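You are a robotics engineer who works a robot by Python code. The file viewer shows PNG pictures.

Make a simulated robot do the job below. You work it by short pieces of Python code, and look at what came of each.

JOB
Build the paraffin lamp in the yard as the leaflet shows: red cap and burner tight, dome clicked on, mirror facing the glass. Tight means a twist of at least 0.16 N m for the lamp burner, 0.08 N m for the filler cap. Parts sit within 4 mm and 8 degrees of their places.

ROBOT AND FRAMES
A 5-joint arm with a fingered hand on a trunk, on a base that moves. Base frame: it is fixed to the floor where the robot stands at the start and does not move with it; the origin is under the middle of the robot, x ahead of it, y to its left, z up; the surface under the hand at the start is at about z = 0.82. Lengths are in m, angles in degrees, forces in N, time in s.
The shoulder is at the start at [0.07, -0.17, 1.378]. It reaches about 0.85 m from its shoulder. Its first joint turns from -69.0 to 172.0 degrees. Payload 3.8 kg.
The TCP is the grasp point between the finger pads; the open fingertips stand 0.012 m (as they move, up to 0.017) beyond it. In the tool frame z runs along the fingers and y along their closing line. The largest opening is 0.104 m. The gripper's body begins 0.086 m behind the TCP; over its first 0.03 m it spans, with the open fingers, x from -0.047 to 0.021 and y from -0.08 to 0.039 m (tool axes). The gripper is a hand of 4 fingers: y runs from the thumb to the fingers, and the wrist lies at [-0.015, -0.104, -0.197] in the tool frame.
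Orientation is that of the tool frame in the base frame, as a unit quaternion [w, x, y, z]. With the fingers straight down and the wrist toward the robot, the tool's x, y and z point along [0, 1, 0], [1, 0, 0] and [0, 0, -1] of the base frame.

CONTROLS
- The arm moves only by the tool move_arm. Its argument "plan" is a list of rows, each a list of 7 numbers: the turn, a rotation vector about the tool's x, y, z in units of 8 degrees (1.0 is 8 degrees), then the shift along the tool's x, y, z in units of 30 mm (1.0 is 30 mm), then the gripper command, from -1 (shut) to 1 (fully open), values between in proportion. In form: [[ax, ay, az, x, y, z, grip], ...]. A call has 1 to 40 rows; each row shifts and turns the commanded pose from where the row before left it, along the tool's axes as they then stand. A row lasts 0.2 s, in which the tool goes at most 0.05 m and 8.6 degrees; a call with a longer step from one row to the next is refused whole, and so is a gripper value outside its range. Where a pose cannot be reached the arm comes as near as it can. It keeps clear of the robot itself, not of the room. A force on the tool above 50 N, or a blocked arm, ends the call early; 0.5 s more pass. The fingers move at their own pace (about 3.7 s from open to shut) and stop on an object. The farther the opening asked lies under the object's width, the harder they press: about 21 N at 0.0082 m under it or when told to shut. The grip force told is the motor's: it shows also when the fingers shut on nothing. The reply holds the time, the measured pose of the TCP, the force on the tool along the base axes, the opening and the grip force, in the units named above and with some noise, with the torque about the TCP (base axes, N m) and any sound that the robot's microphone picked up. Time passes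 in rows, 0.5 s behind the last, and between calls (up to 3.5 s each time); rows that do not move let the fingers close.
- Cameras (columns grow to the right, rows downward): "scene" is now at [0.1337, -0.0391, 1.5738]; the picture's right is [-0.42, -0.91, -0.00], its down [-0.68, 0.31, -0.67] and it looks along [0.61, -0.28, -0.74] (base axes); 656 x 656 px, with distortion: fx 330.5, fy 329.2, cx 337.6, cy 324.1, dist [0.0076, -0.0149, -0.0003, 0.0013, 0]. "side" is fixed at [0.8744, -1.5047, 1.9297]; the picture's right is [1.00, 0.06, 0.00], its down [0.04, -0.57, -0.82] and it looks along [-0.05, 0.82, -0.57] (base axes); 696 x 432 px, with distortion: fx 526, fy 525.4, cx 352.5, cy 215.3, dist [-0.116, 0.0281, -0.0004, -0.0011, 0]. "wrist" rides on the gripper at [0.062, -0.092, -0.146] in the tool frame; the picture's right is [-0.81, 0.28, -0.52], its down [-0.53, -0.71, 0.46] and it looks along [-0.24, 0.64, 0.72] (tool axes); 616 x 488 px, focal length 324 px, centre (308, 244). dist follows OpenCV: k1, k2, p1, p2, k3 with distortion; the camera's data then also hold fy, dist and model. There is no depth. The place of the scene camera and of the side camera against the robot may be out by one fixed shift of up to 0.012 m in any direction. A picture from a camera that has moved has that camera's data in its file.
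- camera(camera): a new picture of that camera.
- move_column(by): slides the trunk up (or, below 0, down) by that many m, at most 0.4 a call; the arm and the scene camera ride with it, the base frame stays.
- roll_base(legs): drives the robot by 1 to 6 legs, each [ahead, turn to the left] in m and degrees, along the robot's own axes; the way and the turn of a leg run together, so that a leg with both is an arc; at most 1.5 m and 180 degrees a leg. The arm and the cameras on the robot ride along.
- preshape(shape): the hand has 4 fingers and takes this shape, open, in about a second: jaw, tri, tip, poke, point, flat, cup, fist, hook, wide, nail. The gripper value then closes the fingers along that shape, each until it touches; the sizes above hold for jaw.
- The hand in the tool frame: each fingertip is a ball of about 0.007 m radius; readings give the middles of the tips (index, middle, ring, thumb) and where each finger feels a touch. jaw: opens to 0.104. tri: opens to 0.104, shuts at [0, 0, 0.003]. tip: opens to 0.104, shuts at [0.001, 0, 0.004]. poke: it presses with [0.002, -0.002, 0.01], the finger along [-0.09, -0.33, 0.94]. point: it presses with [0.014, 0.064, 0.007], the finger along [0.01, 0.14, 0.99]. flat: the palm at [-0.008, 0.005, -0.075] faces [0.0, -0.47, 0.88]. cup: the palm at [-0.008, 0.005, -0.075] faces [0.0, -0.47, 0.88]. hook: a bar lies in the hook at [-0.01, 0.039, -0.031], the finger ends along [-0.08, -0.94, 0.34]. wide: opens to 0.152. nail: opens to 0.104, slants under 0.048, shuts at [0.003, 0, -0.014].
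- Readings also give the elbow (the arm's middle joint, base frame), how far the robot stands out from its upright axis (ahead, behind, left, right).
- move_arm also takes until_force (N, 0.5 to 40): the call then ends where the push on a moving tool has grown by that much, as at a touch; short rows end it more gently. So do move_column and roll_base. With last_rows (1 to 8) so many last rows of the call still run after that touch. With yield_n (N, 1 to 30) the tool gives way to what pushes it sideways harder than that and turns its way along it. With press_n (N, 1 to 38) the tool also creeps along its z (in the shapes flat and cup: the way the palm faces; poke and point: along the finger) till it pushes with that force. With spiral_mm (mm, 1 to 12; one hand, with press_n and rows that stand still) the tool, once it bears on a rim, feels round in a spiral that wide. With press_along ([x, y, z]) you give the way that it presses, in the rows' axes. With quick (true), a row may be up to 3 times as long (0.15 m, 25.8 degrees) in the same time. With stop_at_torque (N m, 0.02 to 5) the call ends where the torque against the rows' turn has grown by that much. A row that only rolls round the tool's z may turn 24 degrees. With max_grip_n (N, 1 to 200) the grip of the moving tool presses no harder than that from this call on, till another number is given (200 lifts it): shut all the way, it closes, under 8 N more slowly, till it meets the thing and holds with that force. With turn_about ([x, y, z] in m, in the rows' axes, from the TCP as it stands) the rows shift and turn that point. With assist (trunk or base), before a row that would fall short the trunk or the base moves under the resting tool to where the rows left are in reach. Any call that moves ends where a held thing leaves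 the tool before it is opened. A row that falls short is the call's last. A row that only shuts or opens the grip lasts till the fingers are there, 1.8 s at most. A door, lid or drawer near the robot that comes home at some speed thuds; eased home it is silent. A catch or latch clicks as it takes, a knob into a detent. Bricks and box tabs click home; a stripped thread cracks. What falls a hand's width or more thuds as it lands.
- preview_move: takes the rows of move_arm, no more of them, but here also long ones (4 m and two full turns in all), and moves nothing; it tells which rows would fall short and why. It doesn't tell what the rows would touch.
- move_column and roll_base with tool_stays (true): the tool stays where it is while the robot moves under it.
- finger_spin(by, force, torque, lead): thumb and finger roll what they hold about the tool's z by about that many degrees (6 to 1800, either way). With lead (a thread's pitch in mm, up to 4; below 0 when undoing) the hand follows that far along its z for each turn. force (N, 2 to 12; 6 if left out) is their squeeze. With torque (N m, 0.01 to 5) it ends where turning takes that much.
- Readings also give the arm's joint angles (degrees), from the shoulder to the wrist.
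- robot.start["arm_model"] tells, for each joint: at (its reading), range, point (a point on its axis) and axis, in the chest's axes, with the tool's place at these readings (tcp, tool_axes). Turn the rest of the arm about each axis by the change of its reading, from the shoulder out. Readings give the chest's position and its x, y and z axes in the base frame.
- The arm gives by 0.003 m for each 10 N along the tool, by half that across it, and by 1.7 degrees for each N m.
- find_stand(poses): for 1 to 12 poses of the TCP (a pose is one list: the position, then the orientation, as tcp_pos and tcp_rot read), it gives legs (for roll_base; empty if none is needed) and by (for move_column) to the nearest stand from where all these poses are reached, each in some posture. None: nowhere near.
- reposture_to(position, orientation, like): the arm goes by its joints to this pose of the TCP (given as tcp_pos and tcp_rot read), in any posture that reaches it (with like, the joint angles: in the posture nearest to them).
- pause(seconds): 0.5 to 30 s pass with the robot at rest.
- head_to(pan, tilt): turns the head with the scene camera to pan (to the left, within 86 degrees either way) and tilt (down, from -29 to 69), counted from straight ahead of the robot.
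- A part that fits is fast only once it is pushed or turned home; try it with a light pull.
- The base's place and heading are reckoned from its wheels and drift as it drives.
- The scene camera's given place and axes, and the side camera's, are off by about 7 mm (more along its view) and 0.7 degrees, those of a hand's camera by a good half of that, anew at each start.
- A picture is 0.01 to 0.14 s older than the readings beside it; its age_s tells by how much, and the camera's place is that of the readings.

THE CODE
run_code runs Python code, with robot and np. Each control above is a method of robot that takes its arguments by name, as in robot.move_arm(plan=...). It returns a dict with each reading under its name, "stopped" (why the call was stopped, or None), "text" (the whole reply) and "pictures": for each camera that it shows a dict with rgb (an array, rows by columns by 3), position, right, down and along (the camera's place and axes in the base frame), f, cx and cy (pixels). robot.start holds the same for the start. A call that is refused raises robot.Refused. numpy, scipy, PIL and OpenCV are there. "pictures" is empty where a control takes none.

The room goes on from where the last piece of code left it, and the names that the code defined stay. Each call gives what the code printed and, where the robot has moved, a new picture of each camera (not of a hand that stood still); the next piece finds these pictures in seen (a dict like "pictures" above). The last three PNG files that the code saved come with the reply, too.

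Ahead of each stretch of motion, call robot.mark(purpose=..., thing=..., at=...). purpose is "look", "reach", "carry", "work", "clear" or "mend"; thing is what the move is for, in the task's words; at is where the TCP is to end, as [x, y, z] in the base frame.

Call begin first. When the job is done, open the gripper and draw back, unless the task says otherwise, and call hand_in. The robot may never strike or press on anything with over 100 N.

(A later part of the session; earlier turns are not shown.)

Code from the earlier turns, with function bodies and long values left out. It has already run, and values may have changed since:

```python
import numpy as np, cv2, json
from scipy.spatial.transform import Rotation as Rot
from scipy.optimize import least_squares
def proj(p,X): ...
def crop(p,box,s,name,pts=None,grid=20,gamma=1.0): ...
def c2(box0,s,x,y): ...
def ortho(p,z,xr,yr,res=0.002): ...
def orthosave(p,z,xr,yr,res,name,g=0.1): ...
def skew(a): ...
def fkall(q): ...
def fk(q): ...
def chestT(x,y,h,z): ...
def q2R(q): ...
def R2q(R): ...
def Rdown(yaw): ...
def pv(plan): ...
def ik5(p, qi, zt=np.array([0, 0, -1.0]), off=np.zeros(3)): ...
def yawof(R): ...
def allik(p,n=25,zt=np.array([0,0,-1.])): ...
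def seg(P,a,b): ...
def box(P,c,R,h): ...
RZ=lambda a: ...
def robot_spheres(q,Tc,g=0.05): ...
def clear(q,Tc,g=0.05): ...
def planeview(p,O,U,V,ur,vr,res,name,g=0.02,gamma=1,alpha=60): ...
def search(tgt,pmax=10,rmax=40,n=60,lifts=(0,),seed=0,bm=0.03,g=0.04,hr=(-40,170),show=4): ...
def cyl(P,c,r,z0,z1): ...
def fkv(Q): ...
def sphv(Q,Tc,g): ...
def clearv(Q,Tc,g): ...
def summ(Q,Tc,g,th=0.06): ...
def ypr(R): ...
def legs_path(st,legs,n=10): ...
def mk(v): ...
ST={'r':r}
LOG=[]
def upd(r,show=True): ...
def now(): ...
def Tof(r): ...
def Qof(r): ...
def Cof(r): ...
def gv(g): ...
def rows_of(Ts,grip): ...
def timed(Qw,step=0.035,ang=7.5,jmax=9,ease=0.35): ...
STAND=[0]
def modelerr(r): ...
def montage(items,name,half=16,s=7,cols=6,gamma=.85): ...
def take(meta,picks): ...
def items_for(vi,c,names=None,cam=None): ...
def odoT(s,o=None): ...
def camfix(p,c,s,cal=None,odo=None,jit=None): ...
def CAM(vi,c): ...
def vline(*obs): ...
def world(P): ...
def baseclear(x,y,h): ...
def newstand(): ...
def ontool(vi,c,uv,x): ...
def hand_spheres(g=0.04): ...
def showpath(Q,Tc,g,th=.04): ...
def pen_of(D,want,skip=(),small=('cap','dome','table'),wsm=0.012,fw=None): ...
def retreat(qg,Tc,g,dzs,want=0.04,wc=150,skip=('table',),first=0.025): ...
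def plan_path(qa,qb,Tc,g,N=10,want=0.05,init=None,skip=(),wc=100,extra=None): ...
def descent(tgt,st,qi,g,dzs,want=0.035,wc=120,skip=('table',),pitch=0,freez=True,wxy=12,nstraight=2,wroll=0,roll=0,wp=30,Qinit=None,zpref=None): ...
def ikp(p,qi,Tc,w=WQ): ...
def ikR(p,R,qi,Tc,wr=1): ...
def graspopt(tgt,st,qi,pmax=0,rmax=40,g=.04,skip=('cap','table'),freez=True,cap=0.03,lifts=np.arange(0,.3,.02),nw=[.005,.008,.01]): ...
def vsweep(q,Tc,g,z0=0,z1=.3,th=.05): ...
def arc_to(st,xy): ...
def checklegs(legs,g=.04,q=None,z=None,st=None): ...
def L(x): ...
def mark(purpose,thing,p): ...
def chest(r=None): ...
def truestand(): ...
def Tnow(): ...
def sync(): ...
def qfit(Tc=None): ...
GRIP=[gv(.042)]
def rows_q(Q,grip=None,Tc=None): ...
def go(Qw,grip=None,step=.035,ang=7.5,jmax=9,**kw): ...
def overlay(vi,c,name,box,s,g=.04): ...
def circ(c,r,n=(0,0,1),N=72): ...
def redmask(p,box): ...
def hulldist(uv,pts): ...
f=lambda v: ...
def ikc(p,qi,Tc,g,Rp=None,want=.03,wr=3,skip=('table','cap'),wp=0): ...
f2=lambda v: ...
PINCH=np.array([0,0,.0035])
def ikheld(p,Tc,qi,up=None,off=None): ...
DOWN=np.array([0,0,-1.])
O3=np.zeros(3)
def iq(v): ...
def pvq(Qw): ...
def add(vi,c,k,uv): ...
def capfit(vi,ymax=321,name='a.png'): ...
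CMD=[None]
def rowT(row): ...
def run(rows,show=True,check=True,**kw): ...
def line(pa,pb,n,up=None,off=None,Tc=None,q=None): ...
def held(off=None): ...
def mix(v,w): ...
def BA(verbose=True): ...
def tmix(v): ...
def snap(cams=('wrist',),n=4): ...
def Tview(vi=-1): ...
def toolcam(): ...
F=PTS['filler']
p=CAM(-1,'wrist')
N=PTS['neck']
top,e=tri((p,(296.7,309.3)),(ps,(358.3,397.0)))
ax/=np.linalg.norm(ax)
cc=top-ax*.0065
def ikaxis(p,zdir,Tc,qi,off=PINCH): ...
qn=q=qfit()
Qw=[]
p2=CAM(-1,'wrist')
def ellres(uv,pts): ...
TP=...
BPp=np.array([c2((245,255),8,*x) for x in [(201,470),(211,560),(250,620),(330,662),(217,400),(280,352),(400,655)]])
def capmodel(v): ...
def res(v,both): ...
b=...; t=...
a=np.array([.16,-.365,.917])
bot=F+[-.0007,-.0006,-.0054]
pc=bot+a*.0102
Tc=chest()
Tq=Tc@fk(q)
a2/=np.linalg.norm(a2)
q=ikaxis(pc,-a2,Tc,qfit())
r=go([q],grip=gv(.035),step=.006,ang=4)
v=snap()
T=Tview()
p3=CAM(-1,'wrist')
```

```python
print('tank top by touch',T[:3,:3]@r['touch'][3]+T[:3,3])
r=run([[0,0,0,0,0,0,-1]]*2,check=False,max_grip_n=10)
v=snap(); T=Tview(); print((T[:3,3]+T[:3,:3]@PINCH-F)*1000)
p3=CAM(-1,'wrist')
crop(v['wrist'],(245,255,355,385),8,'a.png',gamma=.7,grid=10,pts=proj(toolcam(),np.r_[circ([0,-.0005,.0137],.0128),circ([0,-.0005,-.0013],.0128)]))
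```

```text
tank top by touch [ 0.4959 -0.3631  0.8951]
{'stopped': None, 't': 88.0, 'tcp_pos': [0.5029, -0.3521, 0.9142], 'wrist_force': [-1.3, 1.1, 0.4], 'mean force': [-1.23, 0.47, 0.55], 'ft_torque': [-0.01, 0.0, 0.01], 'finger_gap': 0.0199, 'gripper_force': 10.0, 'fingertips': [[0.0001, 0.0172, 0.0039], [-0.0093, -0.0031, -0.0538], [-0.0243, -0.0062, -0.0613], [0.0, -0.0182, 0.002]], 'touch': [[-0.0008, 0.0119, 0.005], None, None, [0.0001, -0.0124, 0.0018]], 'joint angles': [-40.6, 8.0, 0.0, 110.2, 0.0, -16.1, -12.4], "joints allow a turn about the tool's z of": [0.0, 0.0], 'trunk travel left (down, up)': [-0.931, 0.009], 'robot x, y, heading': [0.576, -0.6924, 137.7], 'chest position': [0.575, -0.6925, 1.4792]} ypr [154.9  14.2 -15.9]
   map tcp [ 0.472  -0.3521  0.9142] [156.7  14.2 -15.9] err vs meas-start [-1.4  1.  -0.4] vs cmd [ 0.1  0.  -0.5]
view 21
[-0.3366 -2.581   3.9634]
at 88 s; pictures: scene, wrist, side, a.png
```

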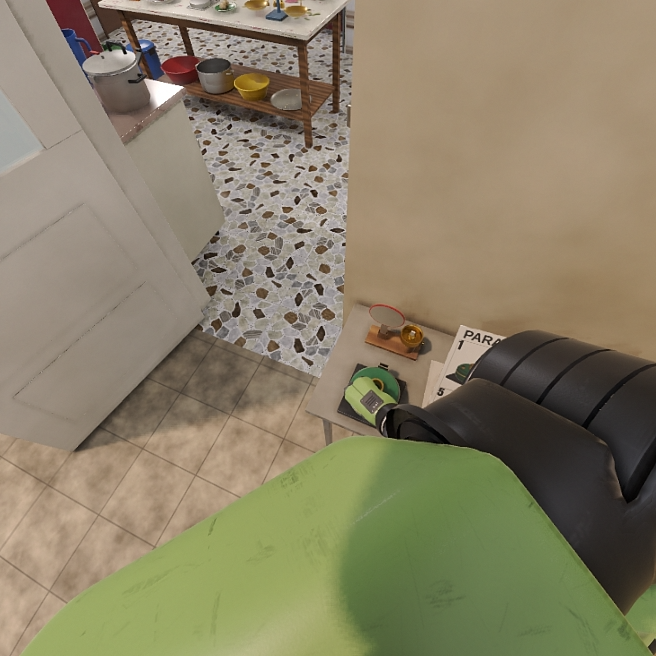

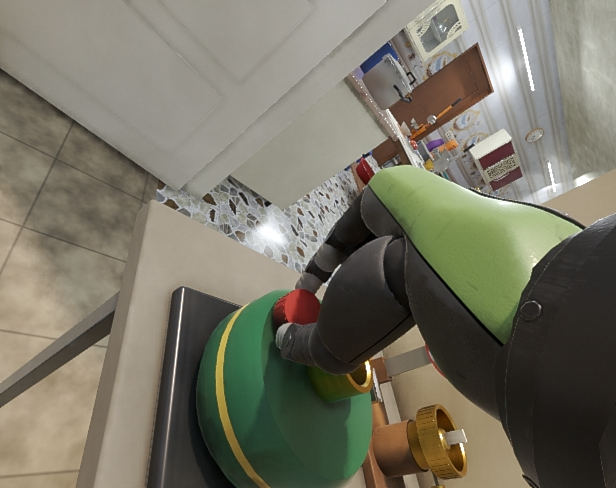

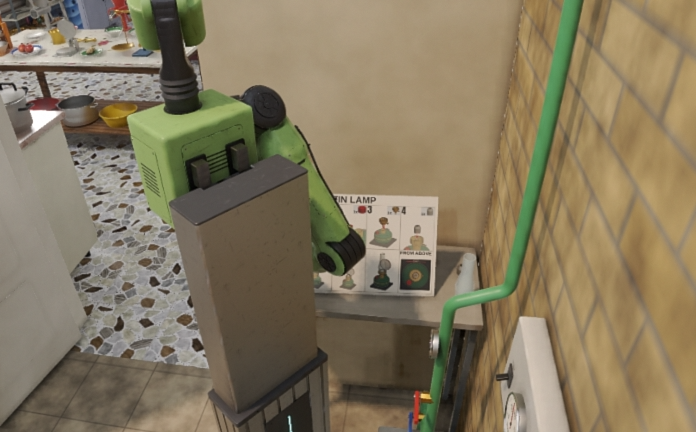

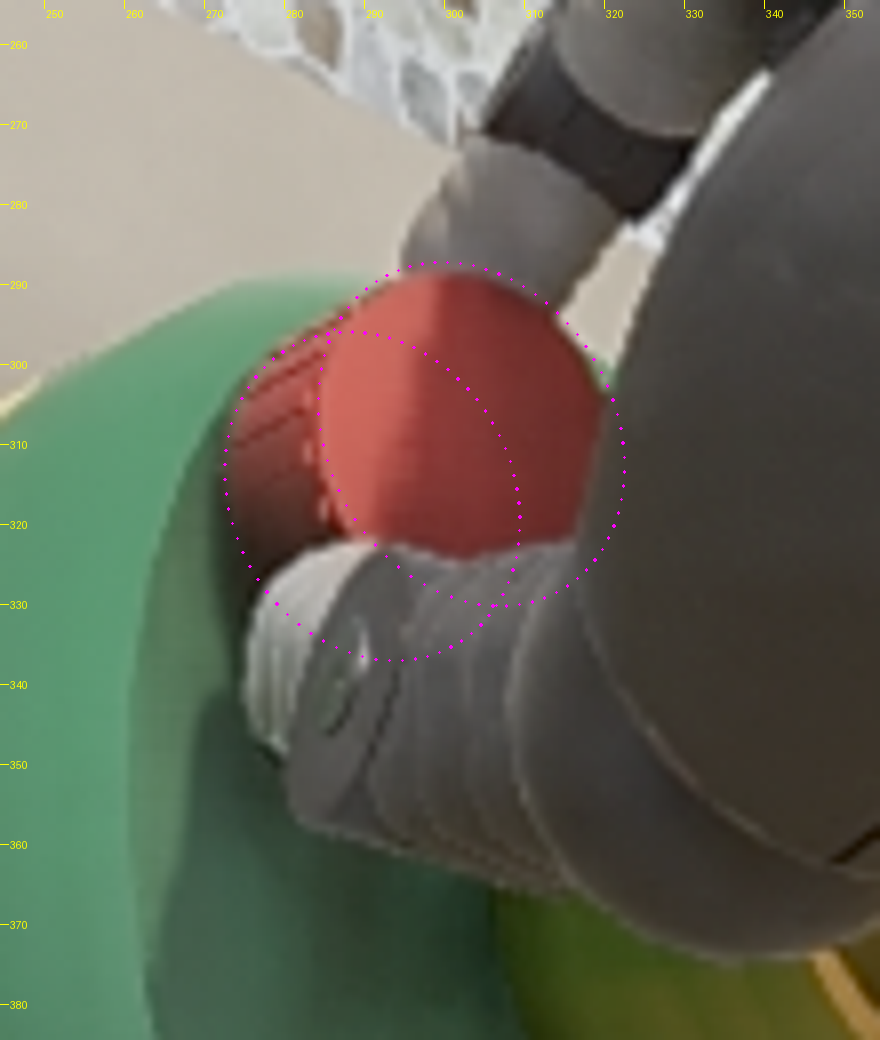

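```python
UP=DOWN.copy(); BOT=np.array([-.0002,-.0004,.0137])
def blend(A_,B_,w):
    T=np.eye(4); T[:3,3]=(1-w)*A_[:3,3]+w*B_[:3,3]; T[:3,:3]=Rot.from_matrix([A_[:3,:3],B_[:3,:3]]).mean([1-w+1e-9,w+1e-9]).as_matrix(); return T
def Tmeas():
    v=dict(r=ST['r'],wrist=dict(robot.camera(camera='wrist')['pictures']['wrist'])); mix(v,.5); return tmix(v)
def Tcmd():
    if CMD[0] is None: CMD[0]=Tmeas()
    return odoT(STAND[0])@CMD[0]
def Tnow(): return odoT(STAND[0])@Tmeas()
def qfit(Tc=None):
    Tc=chest() if Tc is None else Tc; T=Tcmd(); return ikR(T[:3,3],T[:3,:3],Qof(ST['r']),Tc,wr=100)
def rows_q(Q,grip=None,Tc=None):
    Tc=chest() if Tc is None else Tc
    Ts=Tc@fkv(Q)[0]; Ts[0]=Tcmd(); return rows_of(Ts,GRIP[0] if grip is None else grip)
def run(rows,show=True,check=True,**kw):
    if check:
        t=pv(rows)
        if not t.startswith('every row'): raise RuntimeError(t)
    M=np.eye(4)
    for row in rows: M=M@rowT(row)
    Tcmd(); Tp=CMD[0]@M
    r=upd(robot.move_arm(plan=rows,**kw),show); GRIP[0]=rows[-1][6]; Tm=Tmeas()
    CMD[0]=Tm if (r['stopped'] or 'press_n' in kw or 'yield_n' in kw) else blend(Tp,Tm,.3)
    if show: print('   map tcp',Tnow()[:3,3],ypr(Tnow()),'err',((Tm-Tp)[:3,3]*1000).round(1))
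    return r
def upd(r,show=True):
    ST['r']=r; LOG.append({k:v for k,v in r.items() if k!='pictures'})
    if show:
        skip=('pictures','text','chest axes','stands out','elbow','head pan, tilt','shape','tcp_rot','robot x, y, heading','chest position','trunk travel left (down, up)','tcp_pos')
        print({k:v for k,v in r.items() if k not in skip and not k.startswith('stopped in')})
        ex=[l for l in r['text'].split('\n') if l.split(':')[0] not in r]
        if ex: print('  TEXT:',ex)
    return r
Tc=chest(); qn=q=qfit(); T=Tcmd(); p0=T[:3,3]+T[:3,:3]@BOT; z0=T[:3,2]; print((p0-F)*1000)
pe=F+[-.0003,.0007,-.002]; Qw=[]
for t in np.linspace(0,1,7)[1:]:
    z=z0*(1-t)+DOWN*t; z/=np.linalg.norm(z); q=ikaxis(p0+(pe-p0)*min(1,t*1.7),z,Tc,q,BOT); Qw.append(q)
mark('carry','red filler cap',F+[0,0,.009])
r=run(rows_q(timed([qn]+Qw,.01,5)))
v=snap(); T=Tview(); print((T[:3,3]+T[:3,:3]@BOT-F)*1000)
crop(v['wrist'],(245,255,355,385),8,'a.png',gamma=.7,grid=10,pts=proj(toolcam(),np.r_[circ(BOT,.0128),circ(BOT-[0,0,.015],.0128)]))
```

```text
[-0.9687  1.0439 -4.5789]
{'stopped': None, 't': 89.9, 'wrist_force': [-1.2, 1.1, 2.2], 'ft_torque': [0.01, 0.0, 0.01], 'finger_gap': 0.0196, 'gripper_force': 10.4, 'fingertips': [[0.0008, 0.016, 0.0038], [-0.009, -0.0025, -0.0591], [-0.0244, -0.0041, -0.0663], [0.0016, -0.0185, 0.0033]], 'touch': [[-0.0003, 0.0117, 0.0051], None, None, [0.0003, -0.0129, 0.003]], 'joint angles': [-34.7, 10.0, 0.0, 116.2, 0.0, -44.4, 13.4], "joints allow a turn about the tool's z of": [0.0, 0.0]}
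   map tcp [ 0.4716 -0.3478  0.9177] [134.5   0.6  -0.1] err [ 0.3 -0.3 -0.4]
view 22
[-0.0309  0.5548 -2.4384]
at 90 s; pictures: scene, wrist, side, a.png
```

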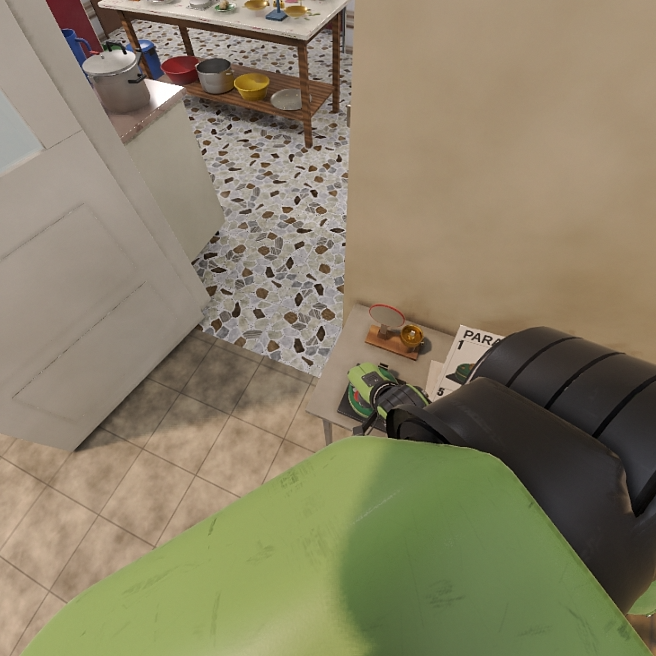

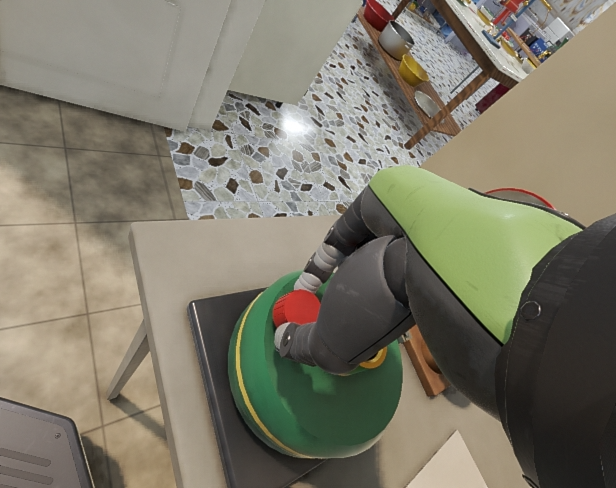

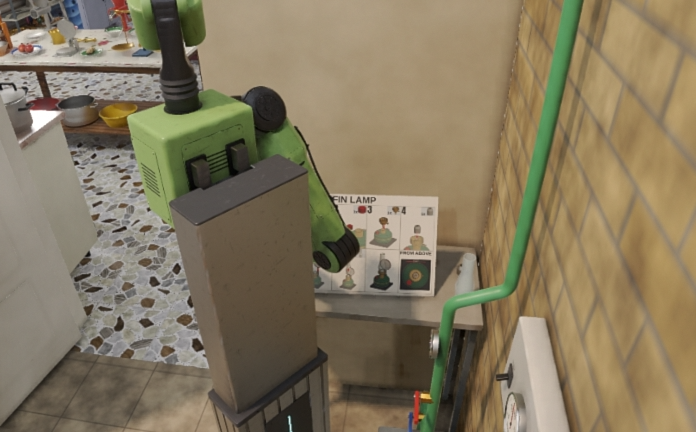

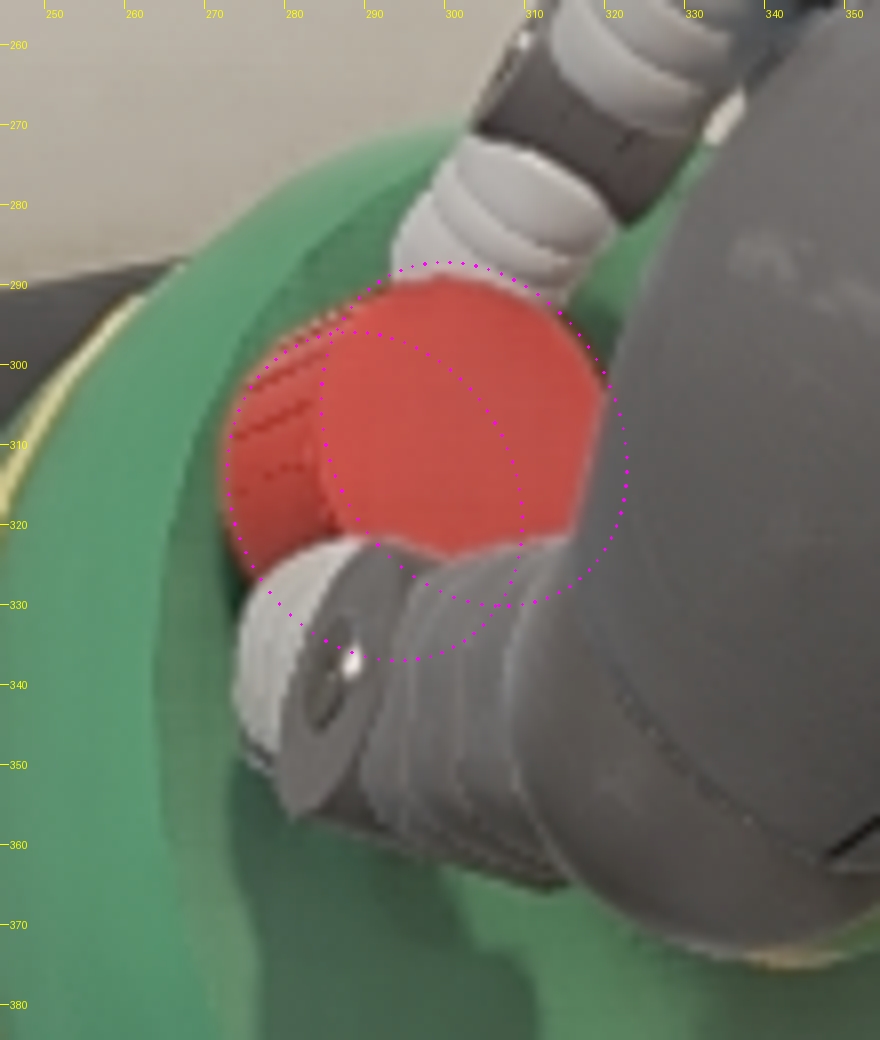

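```python
mark('work','red filler cap',F+[0,0,.009])
r=run([[0,0,0,0,0,0,-1]]*6,check=False,press_n=4,yield_n=1)
v=snap(); T=Tview(); print((T[:3,3]+T[:3,:3]@BOT-F)*1000)
crop(v['wrist'],(245,255,355,385),8,'a.png',gamma=.7,grid=10,pts=proj(toolcam(),np.r_[circ(BOT,.0128),circ(BOT-[0,0,.015],.0128)]))
```

```text
{'stopped': None, 't': 91.3, 'wrist_force': [-0.1, 1.5, 4.3], 'mean force': [-1.04, 0.93, 3.22], 'ft_torque': [0.06, 0.04, -0.01], 'finger_gap': 0.0196, 'gripper_force': 10.9, 'fingertips': [[0.0019, 0.0147, 0.0034], [-0.009, -0.0025, -0.0591], [-0.0244, -0.0041, -0.0663], [-0.0002, -0.0188, 0.003]], 'touch': [[0.0004, 0.0108, 0.0054], None, None, [-0.0002, -0.0141, 0.0036]], 'joint angles': [-34.5, 10.0, 0.0, 115.9, 0.0, -44.1, 13.4], "joints allow a turn about the tool's z of": [0.0, 0.0]}
   map tcp [ 0.4708 -0.3481  0.917 ] [134.5   0.7  -0. ] err [-0.6 -0.5 -1.1]
view 23
[-0.9111  0.2694 -3.1882]
at 91 s; pictures: scene, wrist, side, a.png
```

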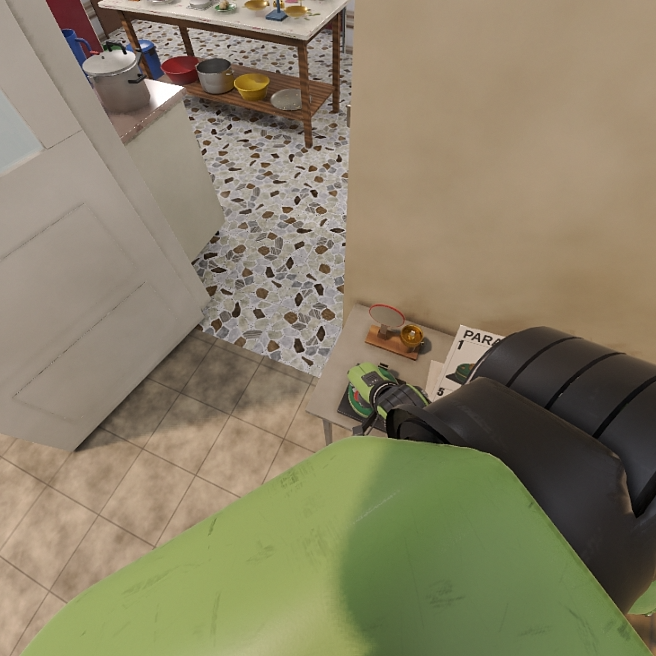

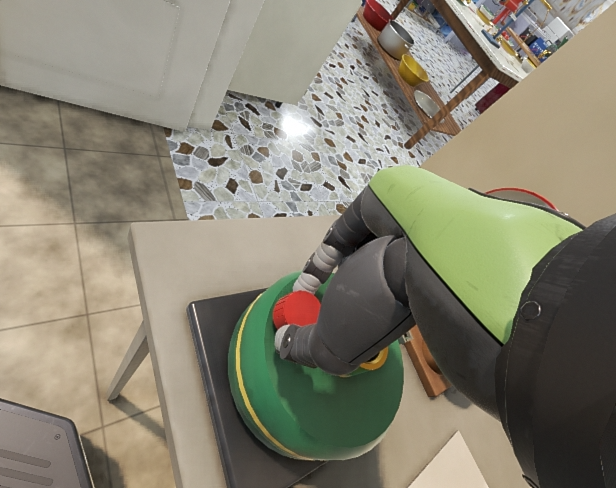

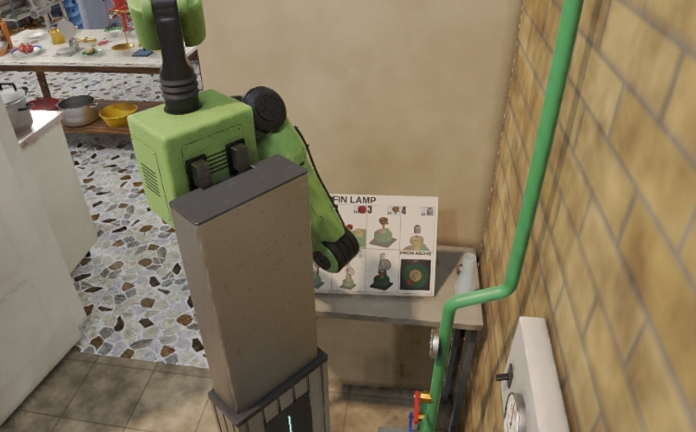

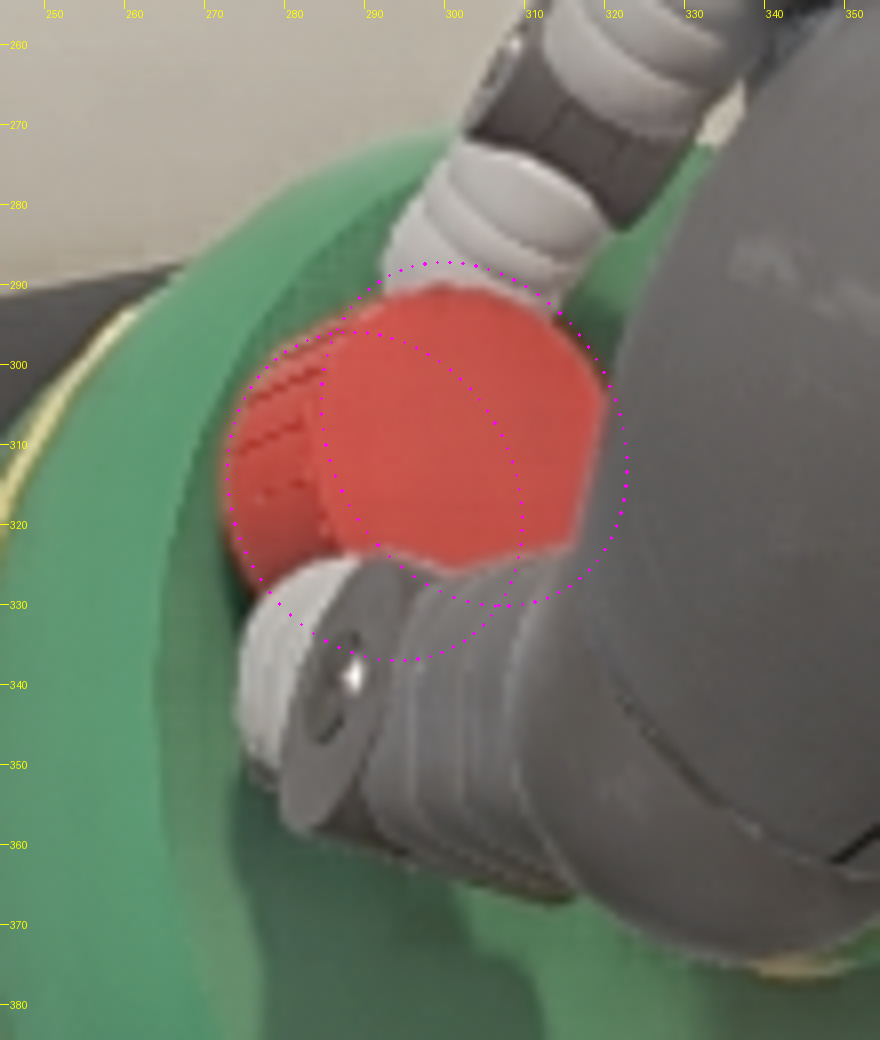

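```python
r=robot.finger_spin(by=100,force=8,torque=0.11,lead=2); upd(r); CMD[0]=None
v=snap(); T=Tview(); print((T[:3,3]-F)*1000,ypr(T)); p=CAM(-1,'wrist')
crop(v['wrist'],(245,255,355,385),8,'a.png',gamma=.7,grid=10,pts=proj(p,np.r_[circ(F-[0,0,.0035],.0128),circ(F+[0,0,.0115],.0128)]))
```

```text
{'stopped': None, 't': 98.2, 'wrist_force': [0.0, -0.1, 0.2], 'ft_torque': [0.02, 0.03, 0.02], 'finger_gap': 0.0276, 'gripper_force': 0.0, 'fingertips': [[0.0094, 0.0189, 0.0038], [-0.0094, -0.0028, -0.0526], [-0.0245, -0.0061, -0.0606], [-0.0073, -0.0221, 0.0034]], 'joint angles': [-34.5, 9.9, 0.0, 115.7, 0.0, -44.0, 13.3], 'fingers rolled': 103.0, 'strokes': 3}
view 24
[-0.4953 -0.2152  8.8548] [134.5   0.5  -0.1]
at 98 s; pictures: scene, wrist, side, a.png
```

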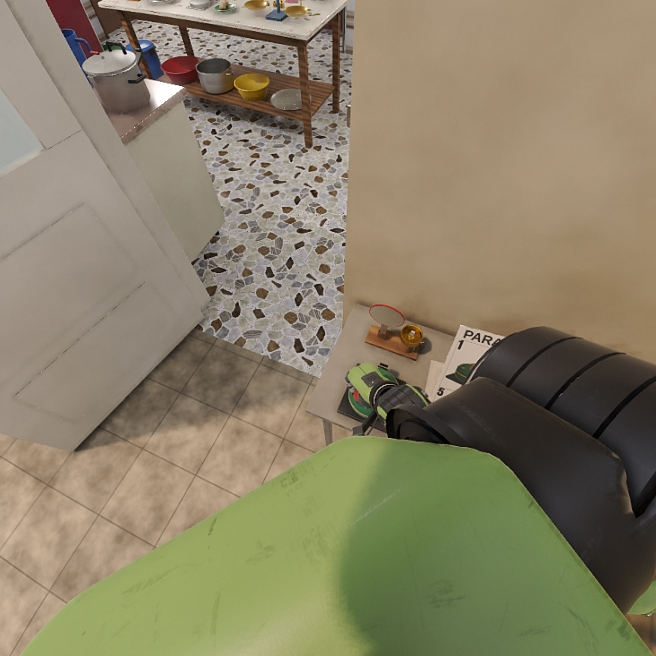

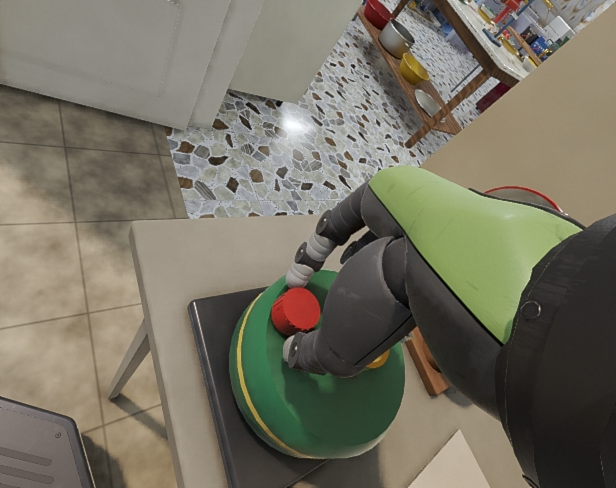

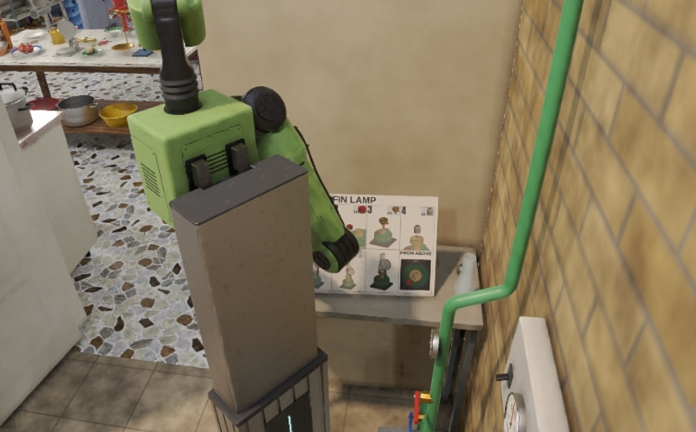

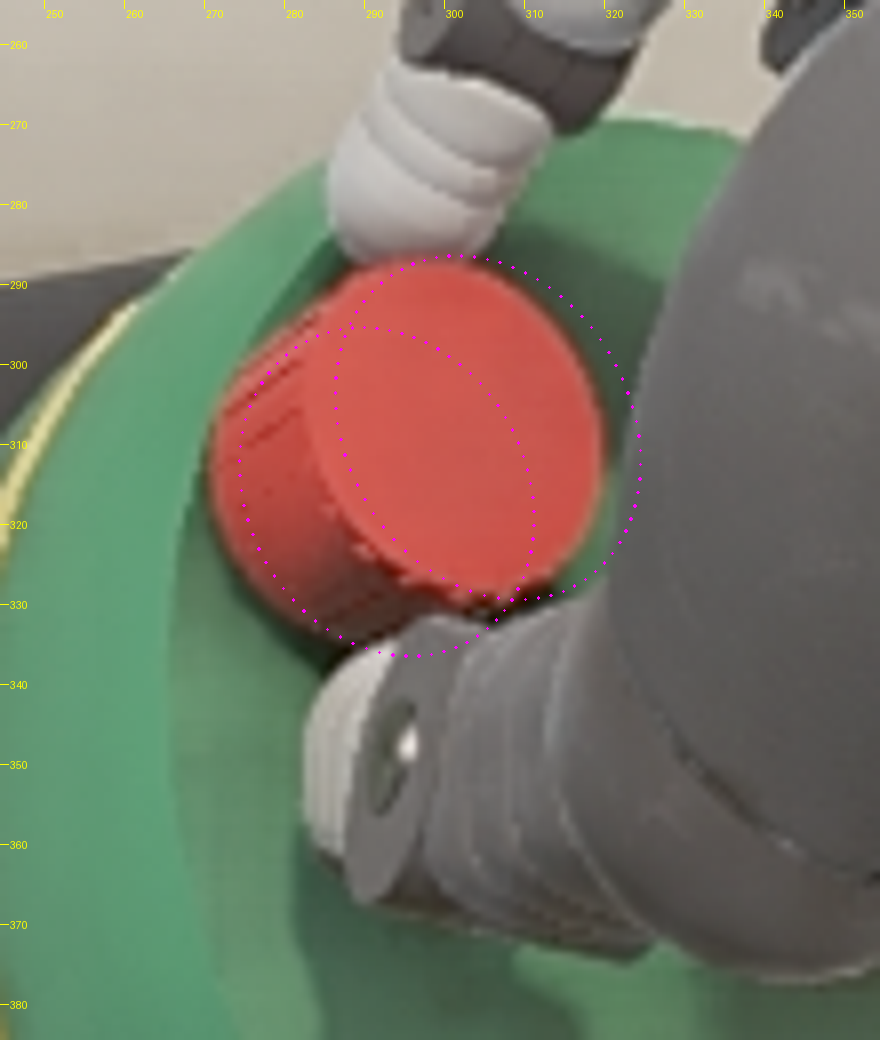

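```python
r=robot.finger_spin(by=400,force=10,torque=0.11,lead=2); upd(r); CMD[0]=None
v=snap(); T=Tview(); print((T[:3,3]-F)*1000,ypr(T)); p=CAM(-1,'wrist')
crop(v['wrist'],(245,255,355,385),8,'a.png',gamma=.7,grid=10,pts=proj(p,np.r_[circ(F-[0,0,.007],.0128),circ(F+[0,0,.008],.0128),circ([*N[:2],.8955],.0565,N=200)]))
```

```text
{'stopped': None, 't': 118.8, 'wrist_force': [-0.1, 0.0, 0.1], 'mean force': [-0.01, -0.27, 0.38], 'ft_torque': [0.01, 0.04, -0.01], 'finger_gap': 0.0294, 'gripper_force': 0.0, 'fingertips': [[0.0029, 0.0222, 0.0042], [-0.0079, -0.0024, -0.0508], [-0.0251, -0.006, -0.0595], [-0.0039, -0.0193, 0.0027]], 'joint angles': [-34.4, 9.8, 0.0, 115.2, 0.0, -43.6, 13.2], 'fingers rolled': 398.0, 'strokes': 9}
view 25
[-1.0121  0.4751  6.0708] [134.6   0.5  -0.1]
at 119 s; pictures: scene, wrist, side, a.png
```

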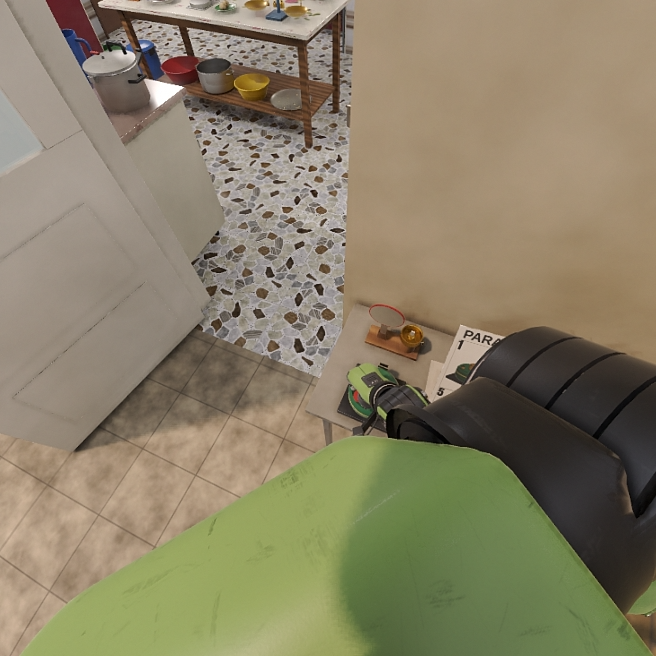

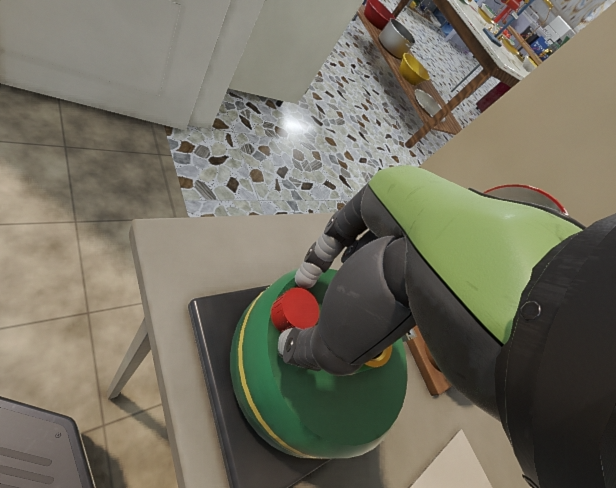

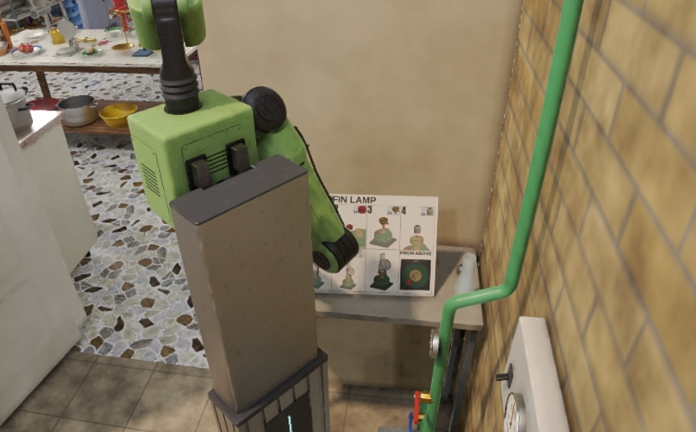

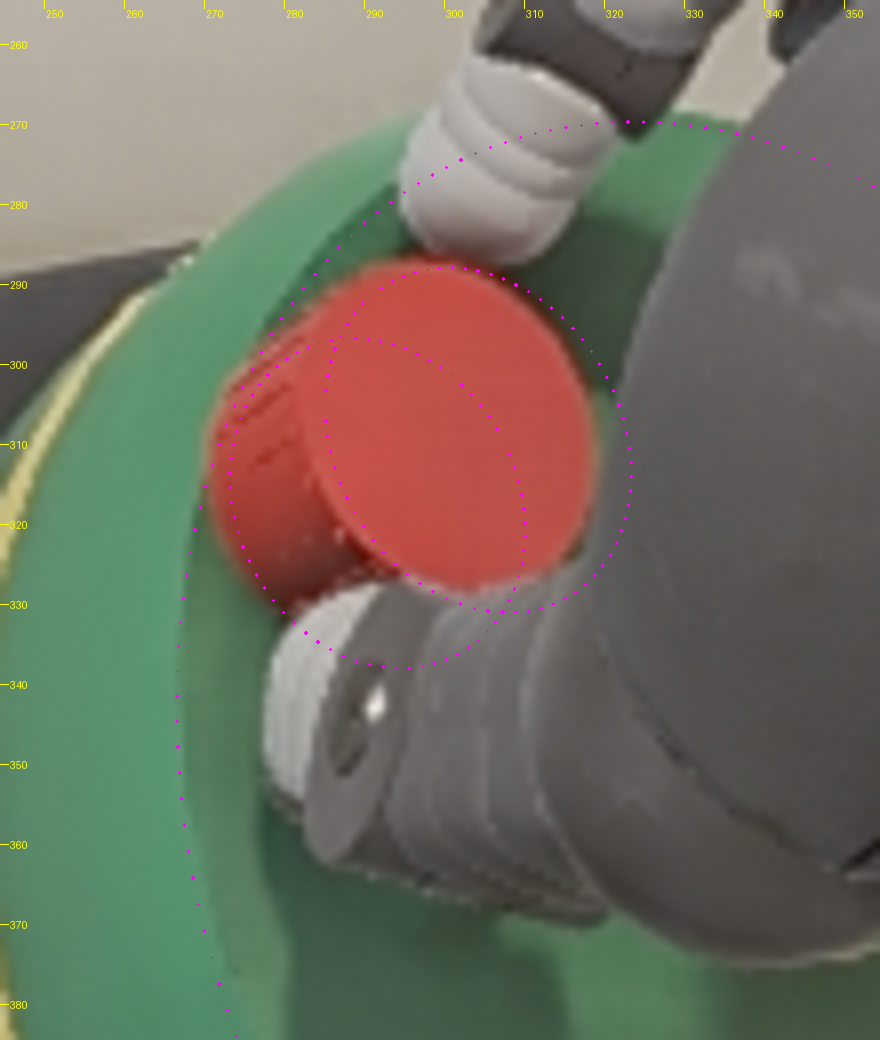

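```python
r=robot.finger_spin(by=400,force=10,torque=0.11,lead=2); upd(r); CMD[0]=None
v=snap(); T=Tview(); print((T[:3,3]-F)*1000,ypr(T)); p=CAM(-1,'wrist')
crop(v['wrist'],(245,255,355,385),8,'a.png',gamma=.7,grid=10,pts=proj(p,np.r_[circ(F-[0,0,.010],.0128),circ(F+[0,0,.005],.0128),circ([*N[:2],.8955],.0565,N=200)]))
```

```text
{'stopped': 'the twist at the wrist rose to the torque asked for', 't': 129.9, 'wrist_force': [0.0, 0.3, 8.7], 'mean force': [0.08, 0.35, 0.05], 'ft_torque': [-0.07, -0.08, 0.0], 'finger_gap': 0.0305, 'gripper_force': 0.0, 'fingertips': [[-0.0006, 0.0229, 0.0042], [-0.0089, -0.003, -0.0507], [-0.0251, -0.006, -0.0595], [-0.0026, -0.0115, -0.0012]], 'touch': [None, None, None, [-0.0014, -0.0124, 0.0073]], 'joint angles': [-34.4, 9.8, 0.0, 115.8, 0.0, -44.1, 13.1], 'fingers rolled': 129.0, 'strokes': 4}
view 26
[-1.9277  0.6402 10.3081] [134.6   0.8  -0.2]
at 130 s; pictures: scene, wrist, side, a.png
```

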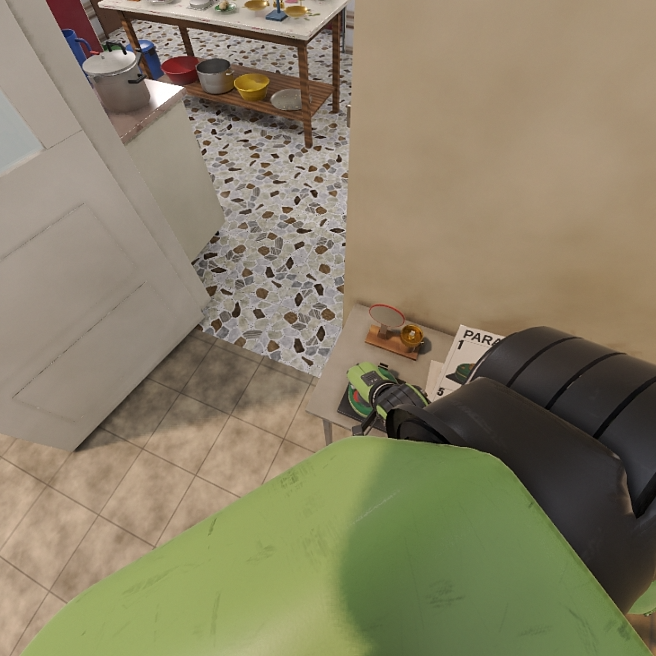

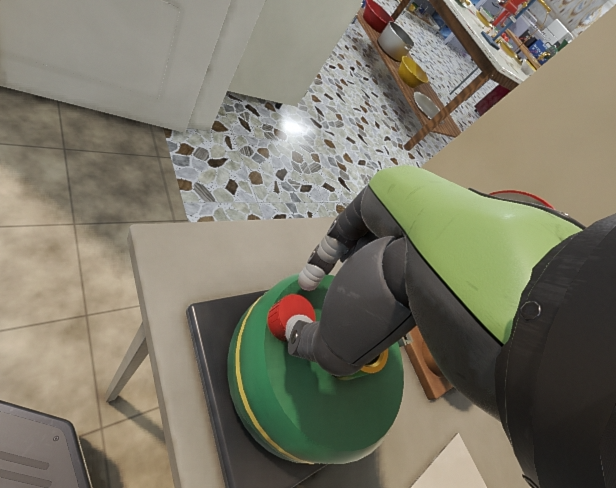

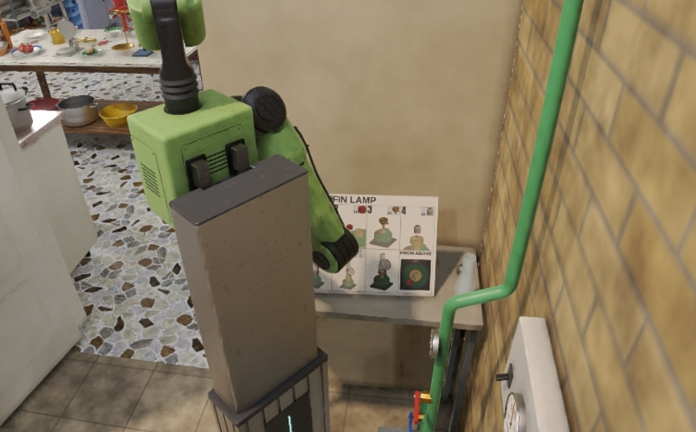

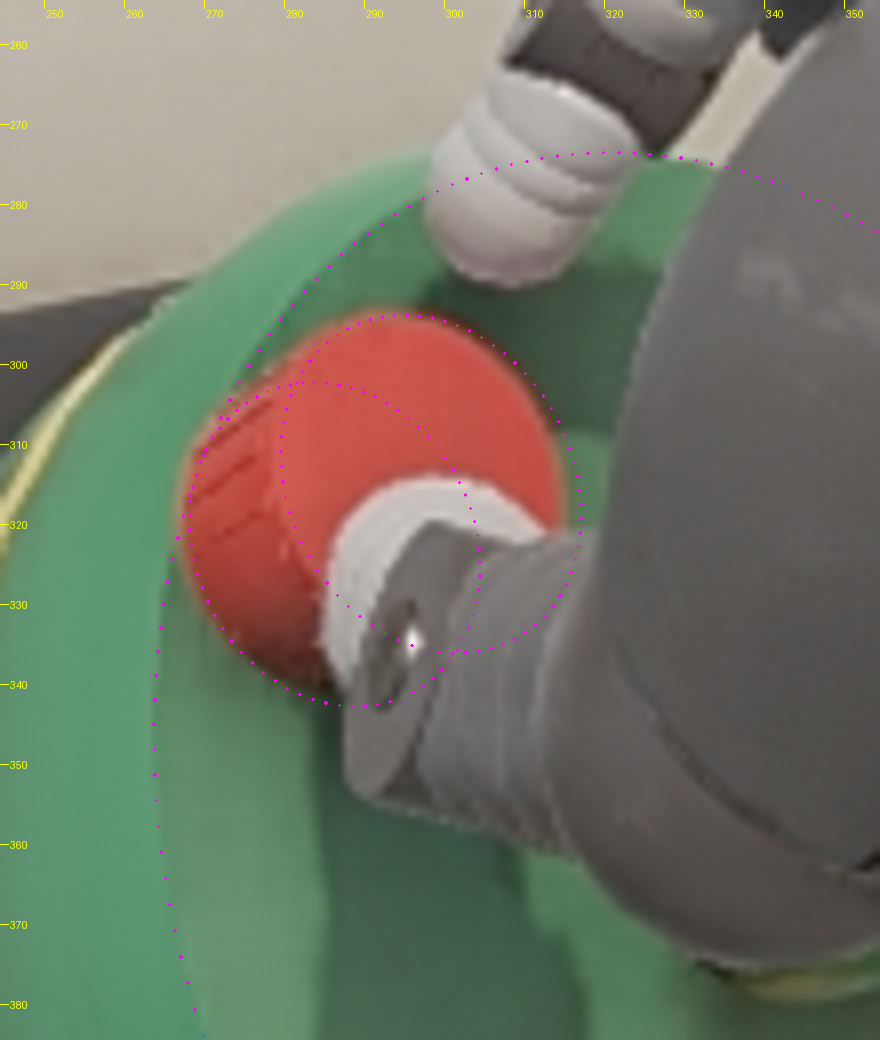

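```python
print('cap top by touch',(T[:3,:3]@r['touch'][3]+T[:3,3]-F)*1000)
r=upd(robot.move_arm(plan=[[0,0,0,0,0,-.1,gv(.038)],[0,0,0,0,0,0,gv(.038)]])); GRIP[0]=gv(.038); CMD[0]=None
print((Tnow()[:3,3]-F)*1000)
q=ikheld(F+[0,-.0007,.0025],chest(),qfit(),DOWN,O3)
r=go([q],step=.004)
v=snap(); T=Tview(); print((T[:3,3]-F)*1000,ypr(T)); p=CAM(-1,'wrist')
crop(v['wrist'],(245,255,355,385),8,'a.png',gamma=.7,grid=10,pts=proj(p,np.r_[circ(F-[0,0,.0115],.0128),circ(F+[0,0,.0035],.0128),circ([*N[:2],.8955],.0565,N=200)]))
```

```text
cap top by touch [ 7.7189 -7.1168  2.8395]
{'stopped': None, 't': 130.7, 'wrist_force': [-0.5, 0.4, 0.2], 'ft_torque': [0.02, -0.06, -0.02], 'finger_gap': 0.0394, 'gripper_force': 0.1, 'fingertips': [[-0.0001, 0.0261, 0.0046], [-0.0089, -0.0041, -0.0469], [-0.0255, -0.0065, -0.0547], [-0.0002, -0.0274, 0.003]], 'joint angles': [-34.4, 9.8, 0.0, 115.7, 0.0, -44.3, 13.4], "joints allow a turn about the tool's z of": [0.0, 0.0]}
[-0.3524  0.2611  8.5725]
{'stopped': None, 't': 131.8, 'wrist_force': [0.6, 0.1, 0.0], 'ft_torque': [-0.01, 0.01, 0.0], 'finger_gap': 0.0384, 'gripper_force': 0.0, 'fingertips': [[-0.0001, 0.0261, 0.0046], [-0.0089, -0.0041, -0.0469], [-0.0255, -0.0065, -0.0547], [0.0008, -0.027, 0.003]], 'joint angles': [-34.4, 9.6, 0.0, 114.5, 0.0, -43.1, 13.2], "joints allow a turn about the tool's z of": [0.0, 0.0]}
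   map tcp [ 0.4722 -0.3491  0.9094] [134.5   0.3   0. ] err [ 0.2 -0.   0.4]
view 27
[ 0.1798 -0.7323  2.9249] [134.5   0.3   0. ]
at 132 s; pictures: scene, wrist, side, a.png
```

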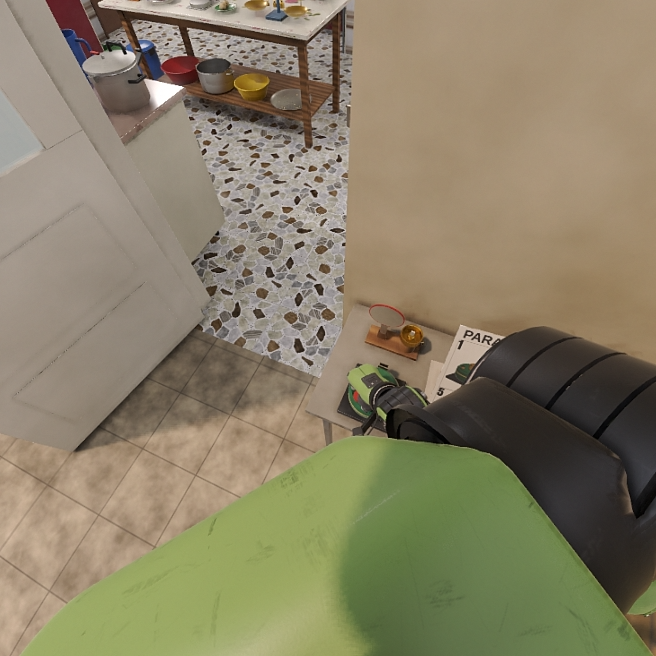

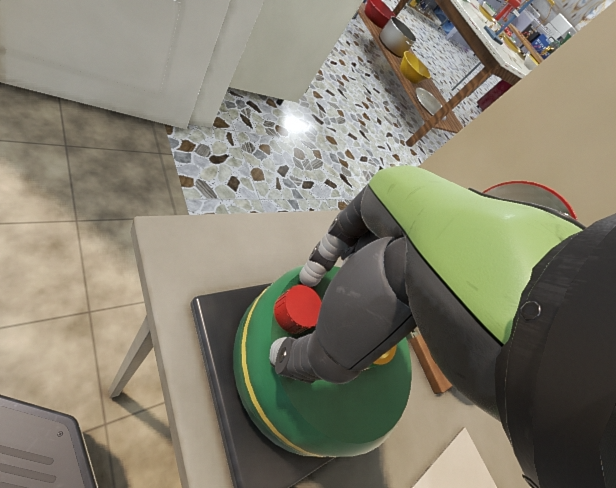

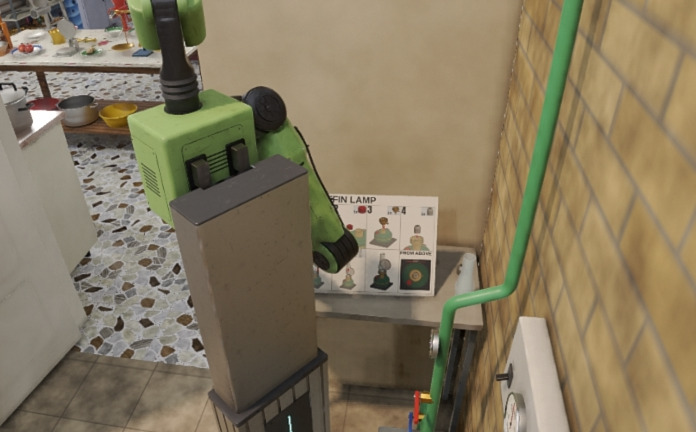

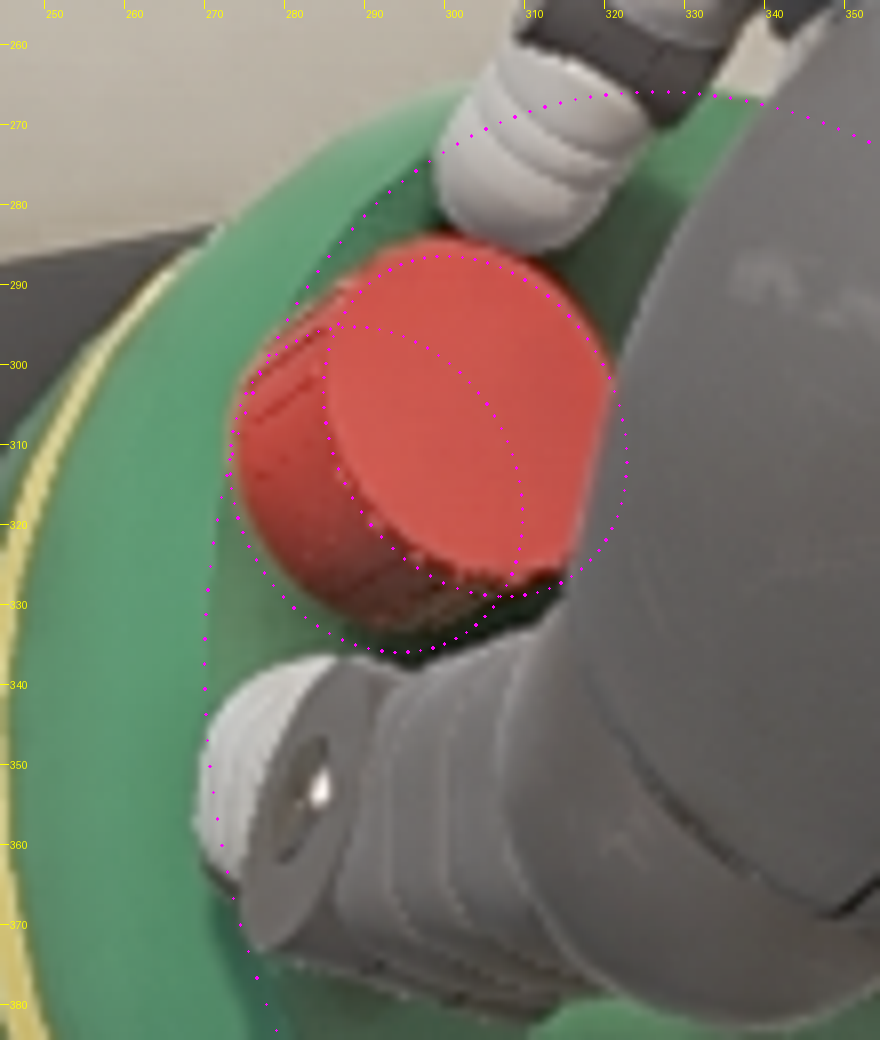

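```python
r=robot.finger_spin(by=180,force=12,torque=0.115,lead=0.5); upd(r); CMD[0]=None
v=snap(); T=Tview(); print((T[:3,3]-F)*1000,ypr(T)); p=CAM(-1,'wrist')
crop(v['wrist'],(245,255,355,385),8,'a.png',gamma=.7,grid=10,pts=proj(p,np.r_[circ(F-[0,0,.0115],.0128),circ(F+[0,0,.0035],.0128),circ([*N[:2],.8955],.0565,N=200)]))
```

```text
{'stopped': 'the twist at the wrist rose to the torque asked for', 't': 138.2, 'wrist_force': [0.5, -0.5, 0.2], 'mean force': [-0.63, 0.31, 0.03], 'ft_torque': [0.02, 0.02, 0.03], 'finger_gap': 0.0309, 'gripper_force': 0.1, 'fingertips': [[-0.0003, 0.0241, 0.0038], [-0.0078, -0.0023, -0.0517], [-0.0244, -0.0058, -0.0602], [0.0014, -0.0206, 0.002]], 'joint angles': [-34.4, 9.6, 0.0, 114.7, 0.0, -43.6, 13.0], 'fingers rolled': 43.0, 'strokes': 1}
view 28
[ 1.4001 -1.6615  3.169 ] [134.4   0.   -0.1]
at 138 s; pictures: scene, wrist, side, a.png
```

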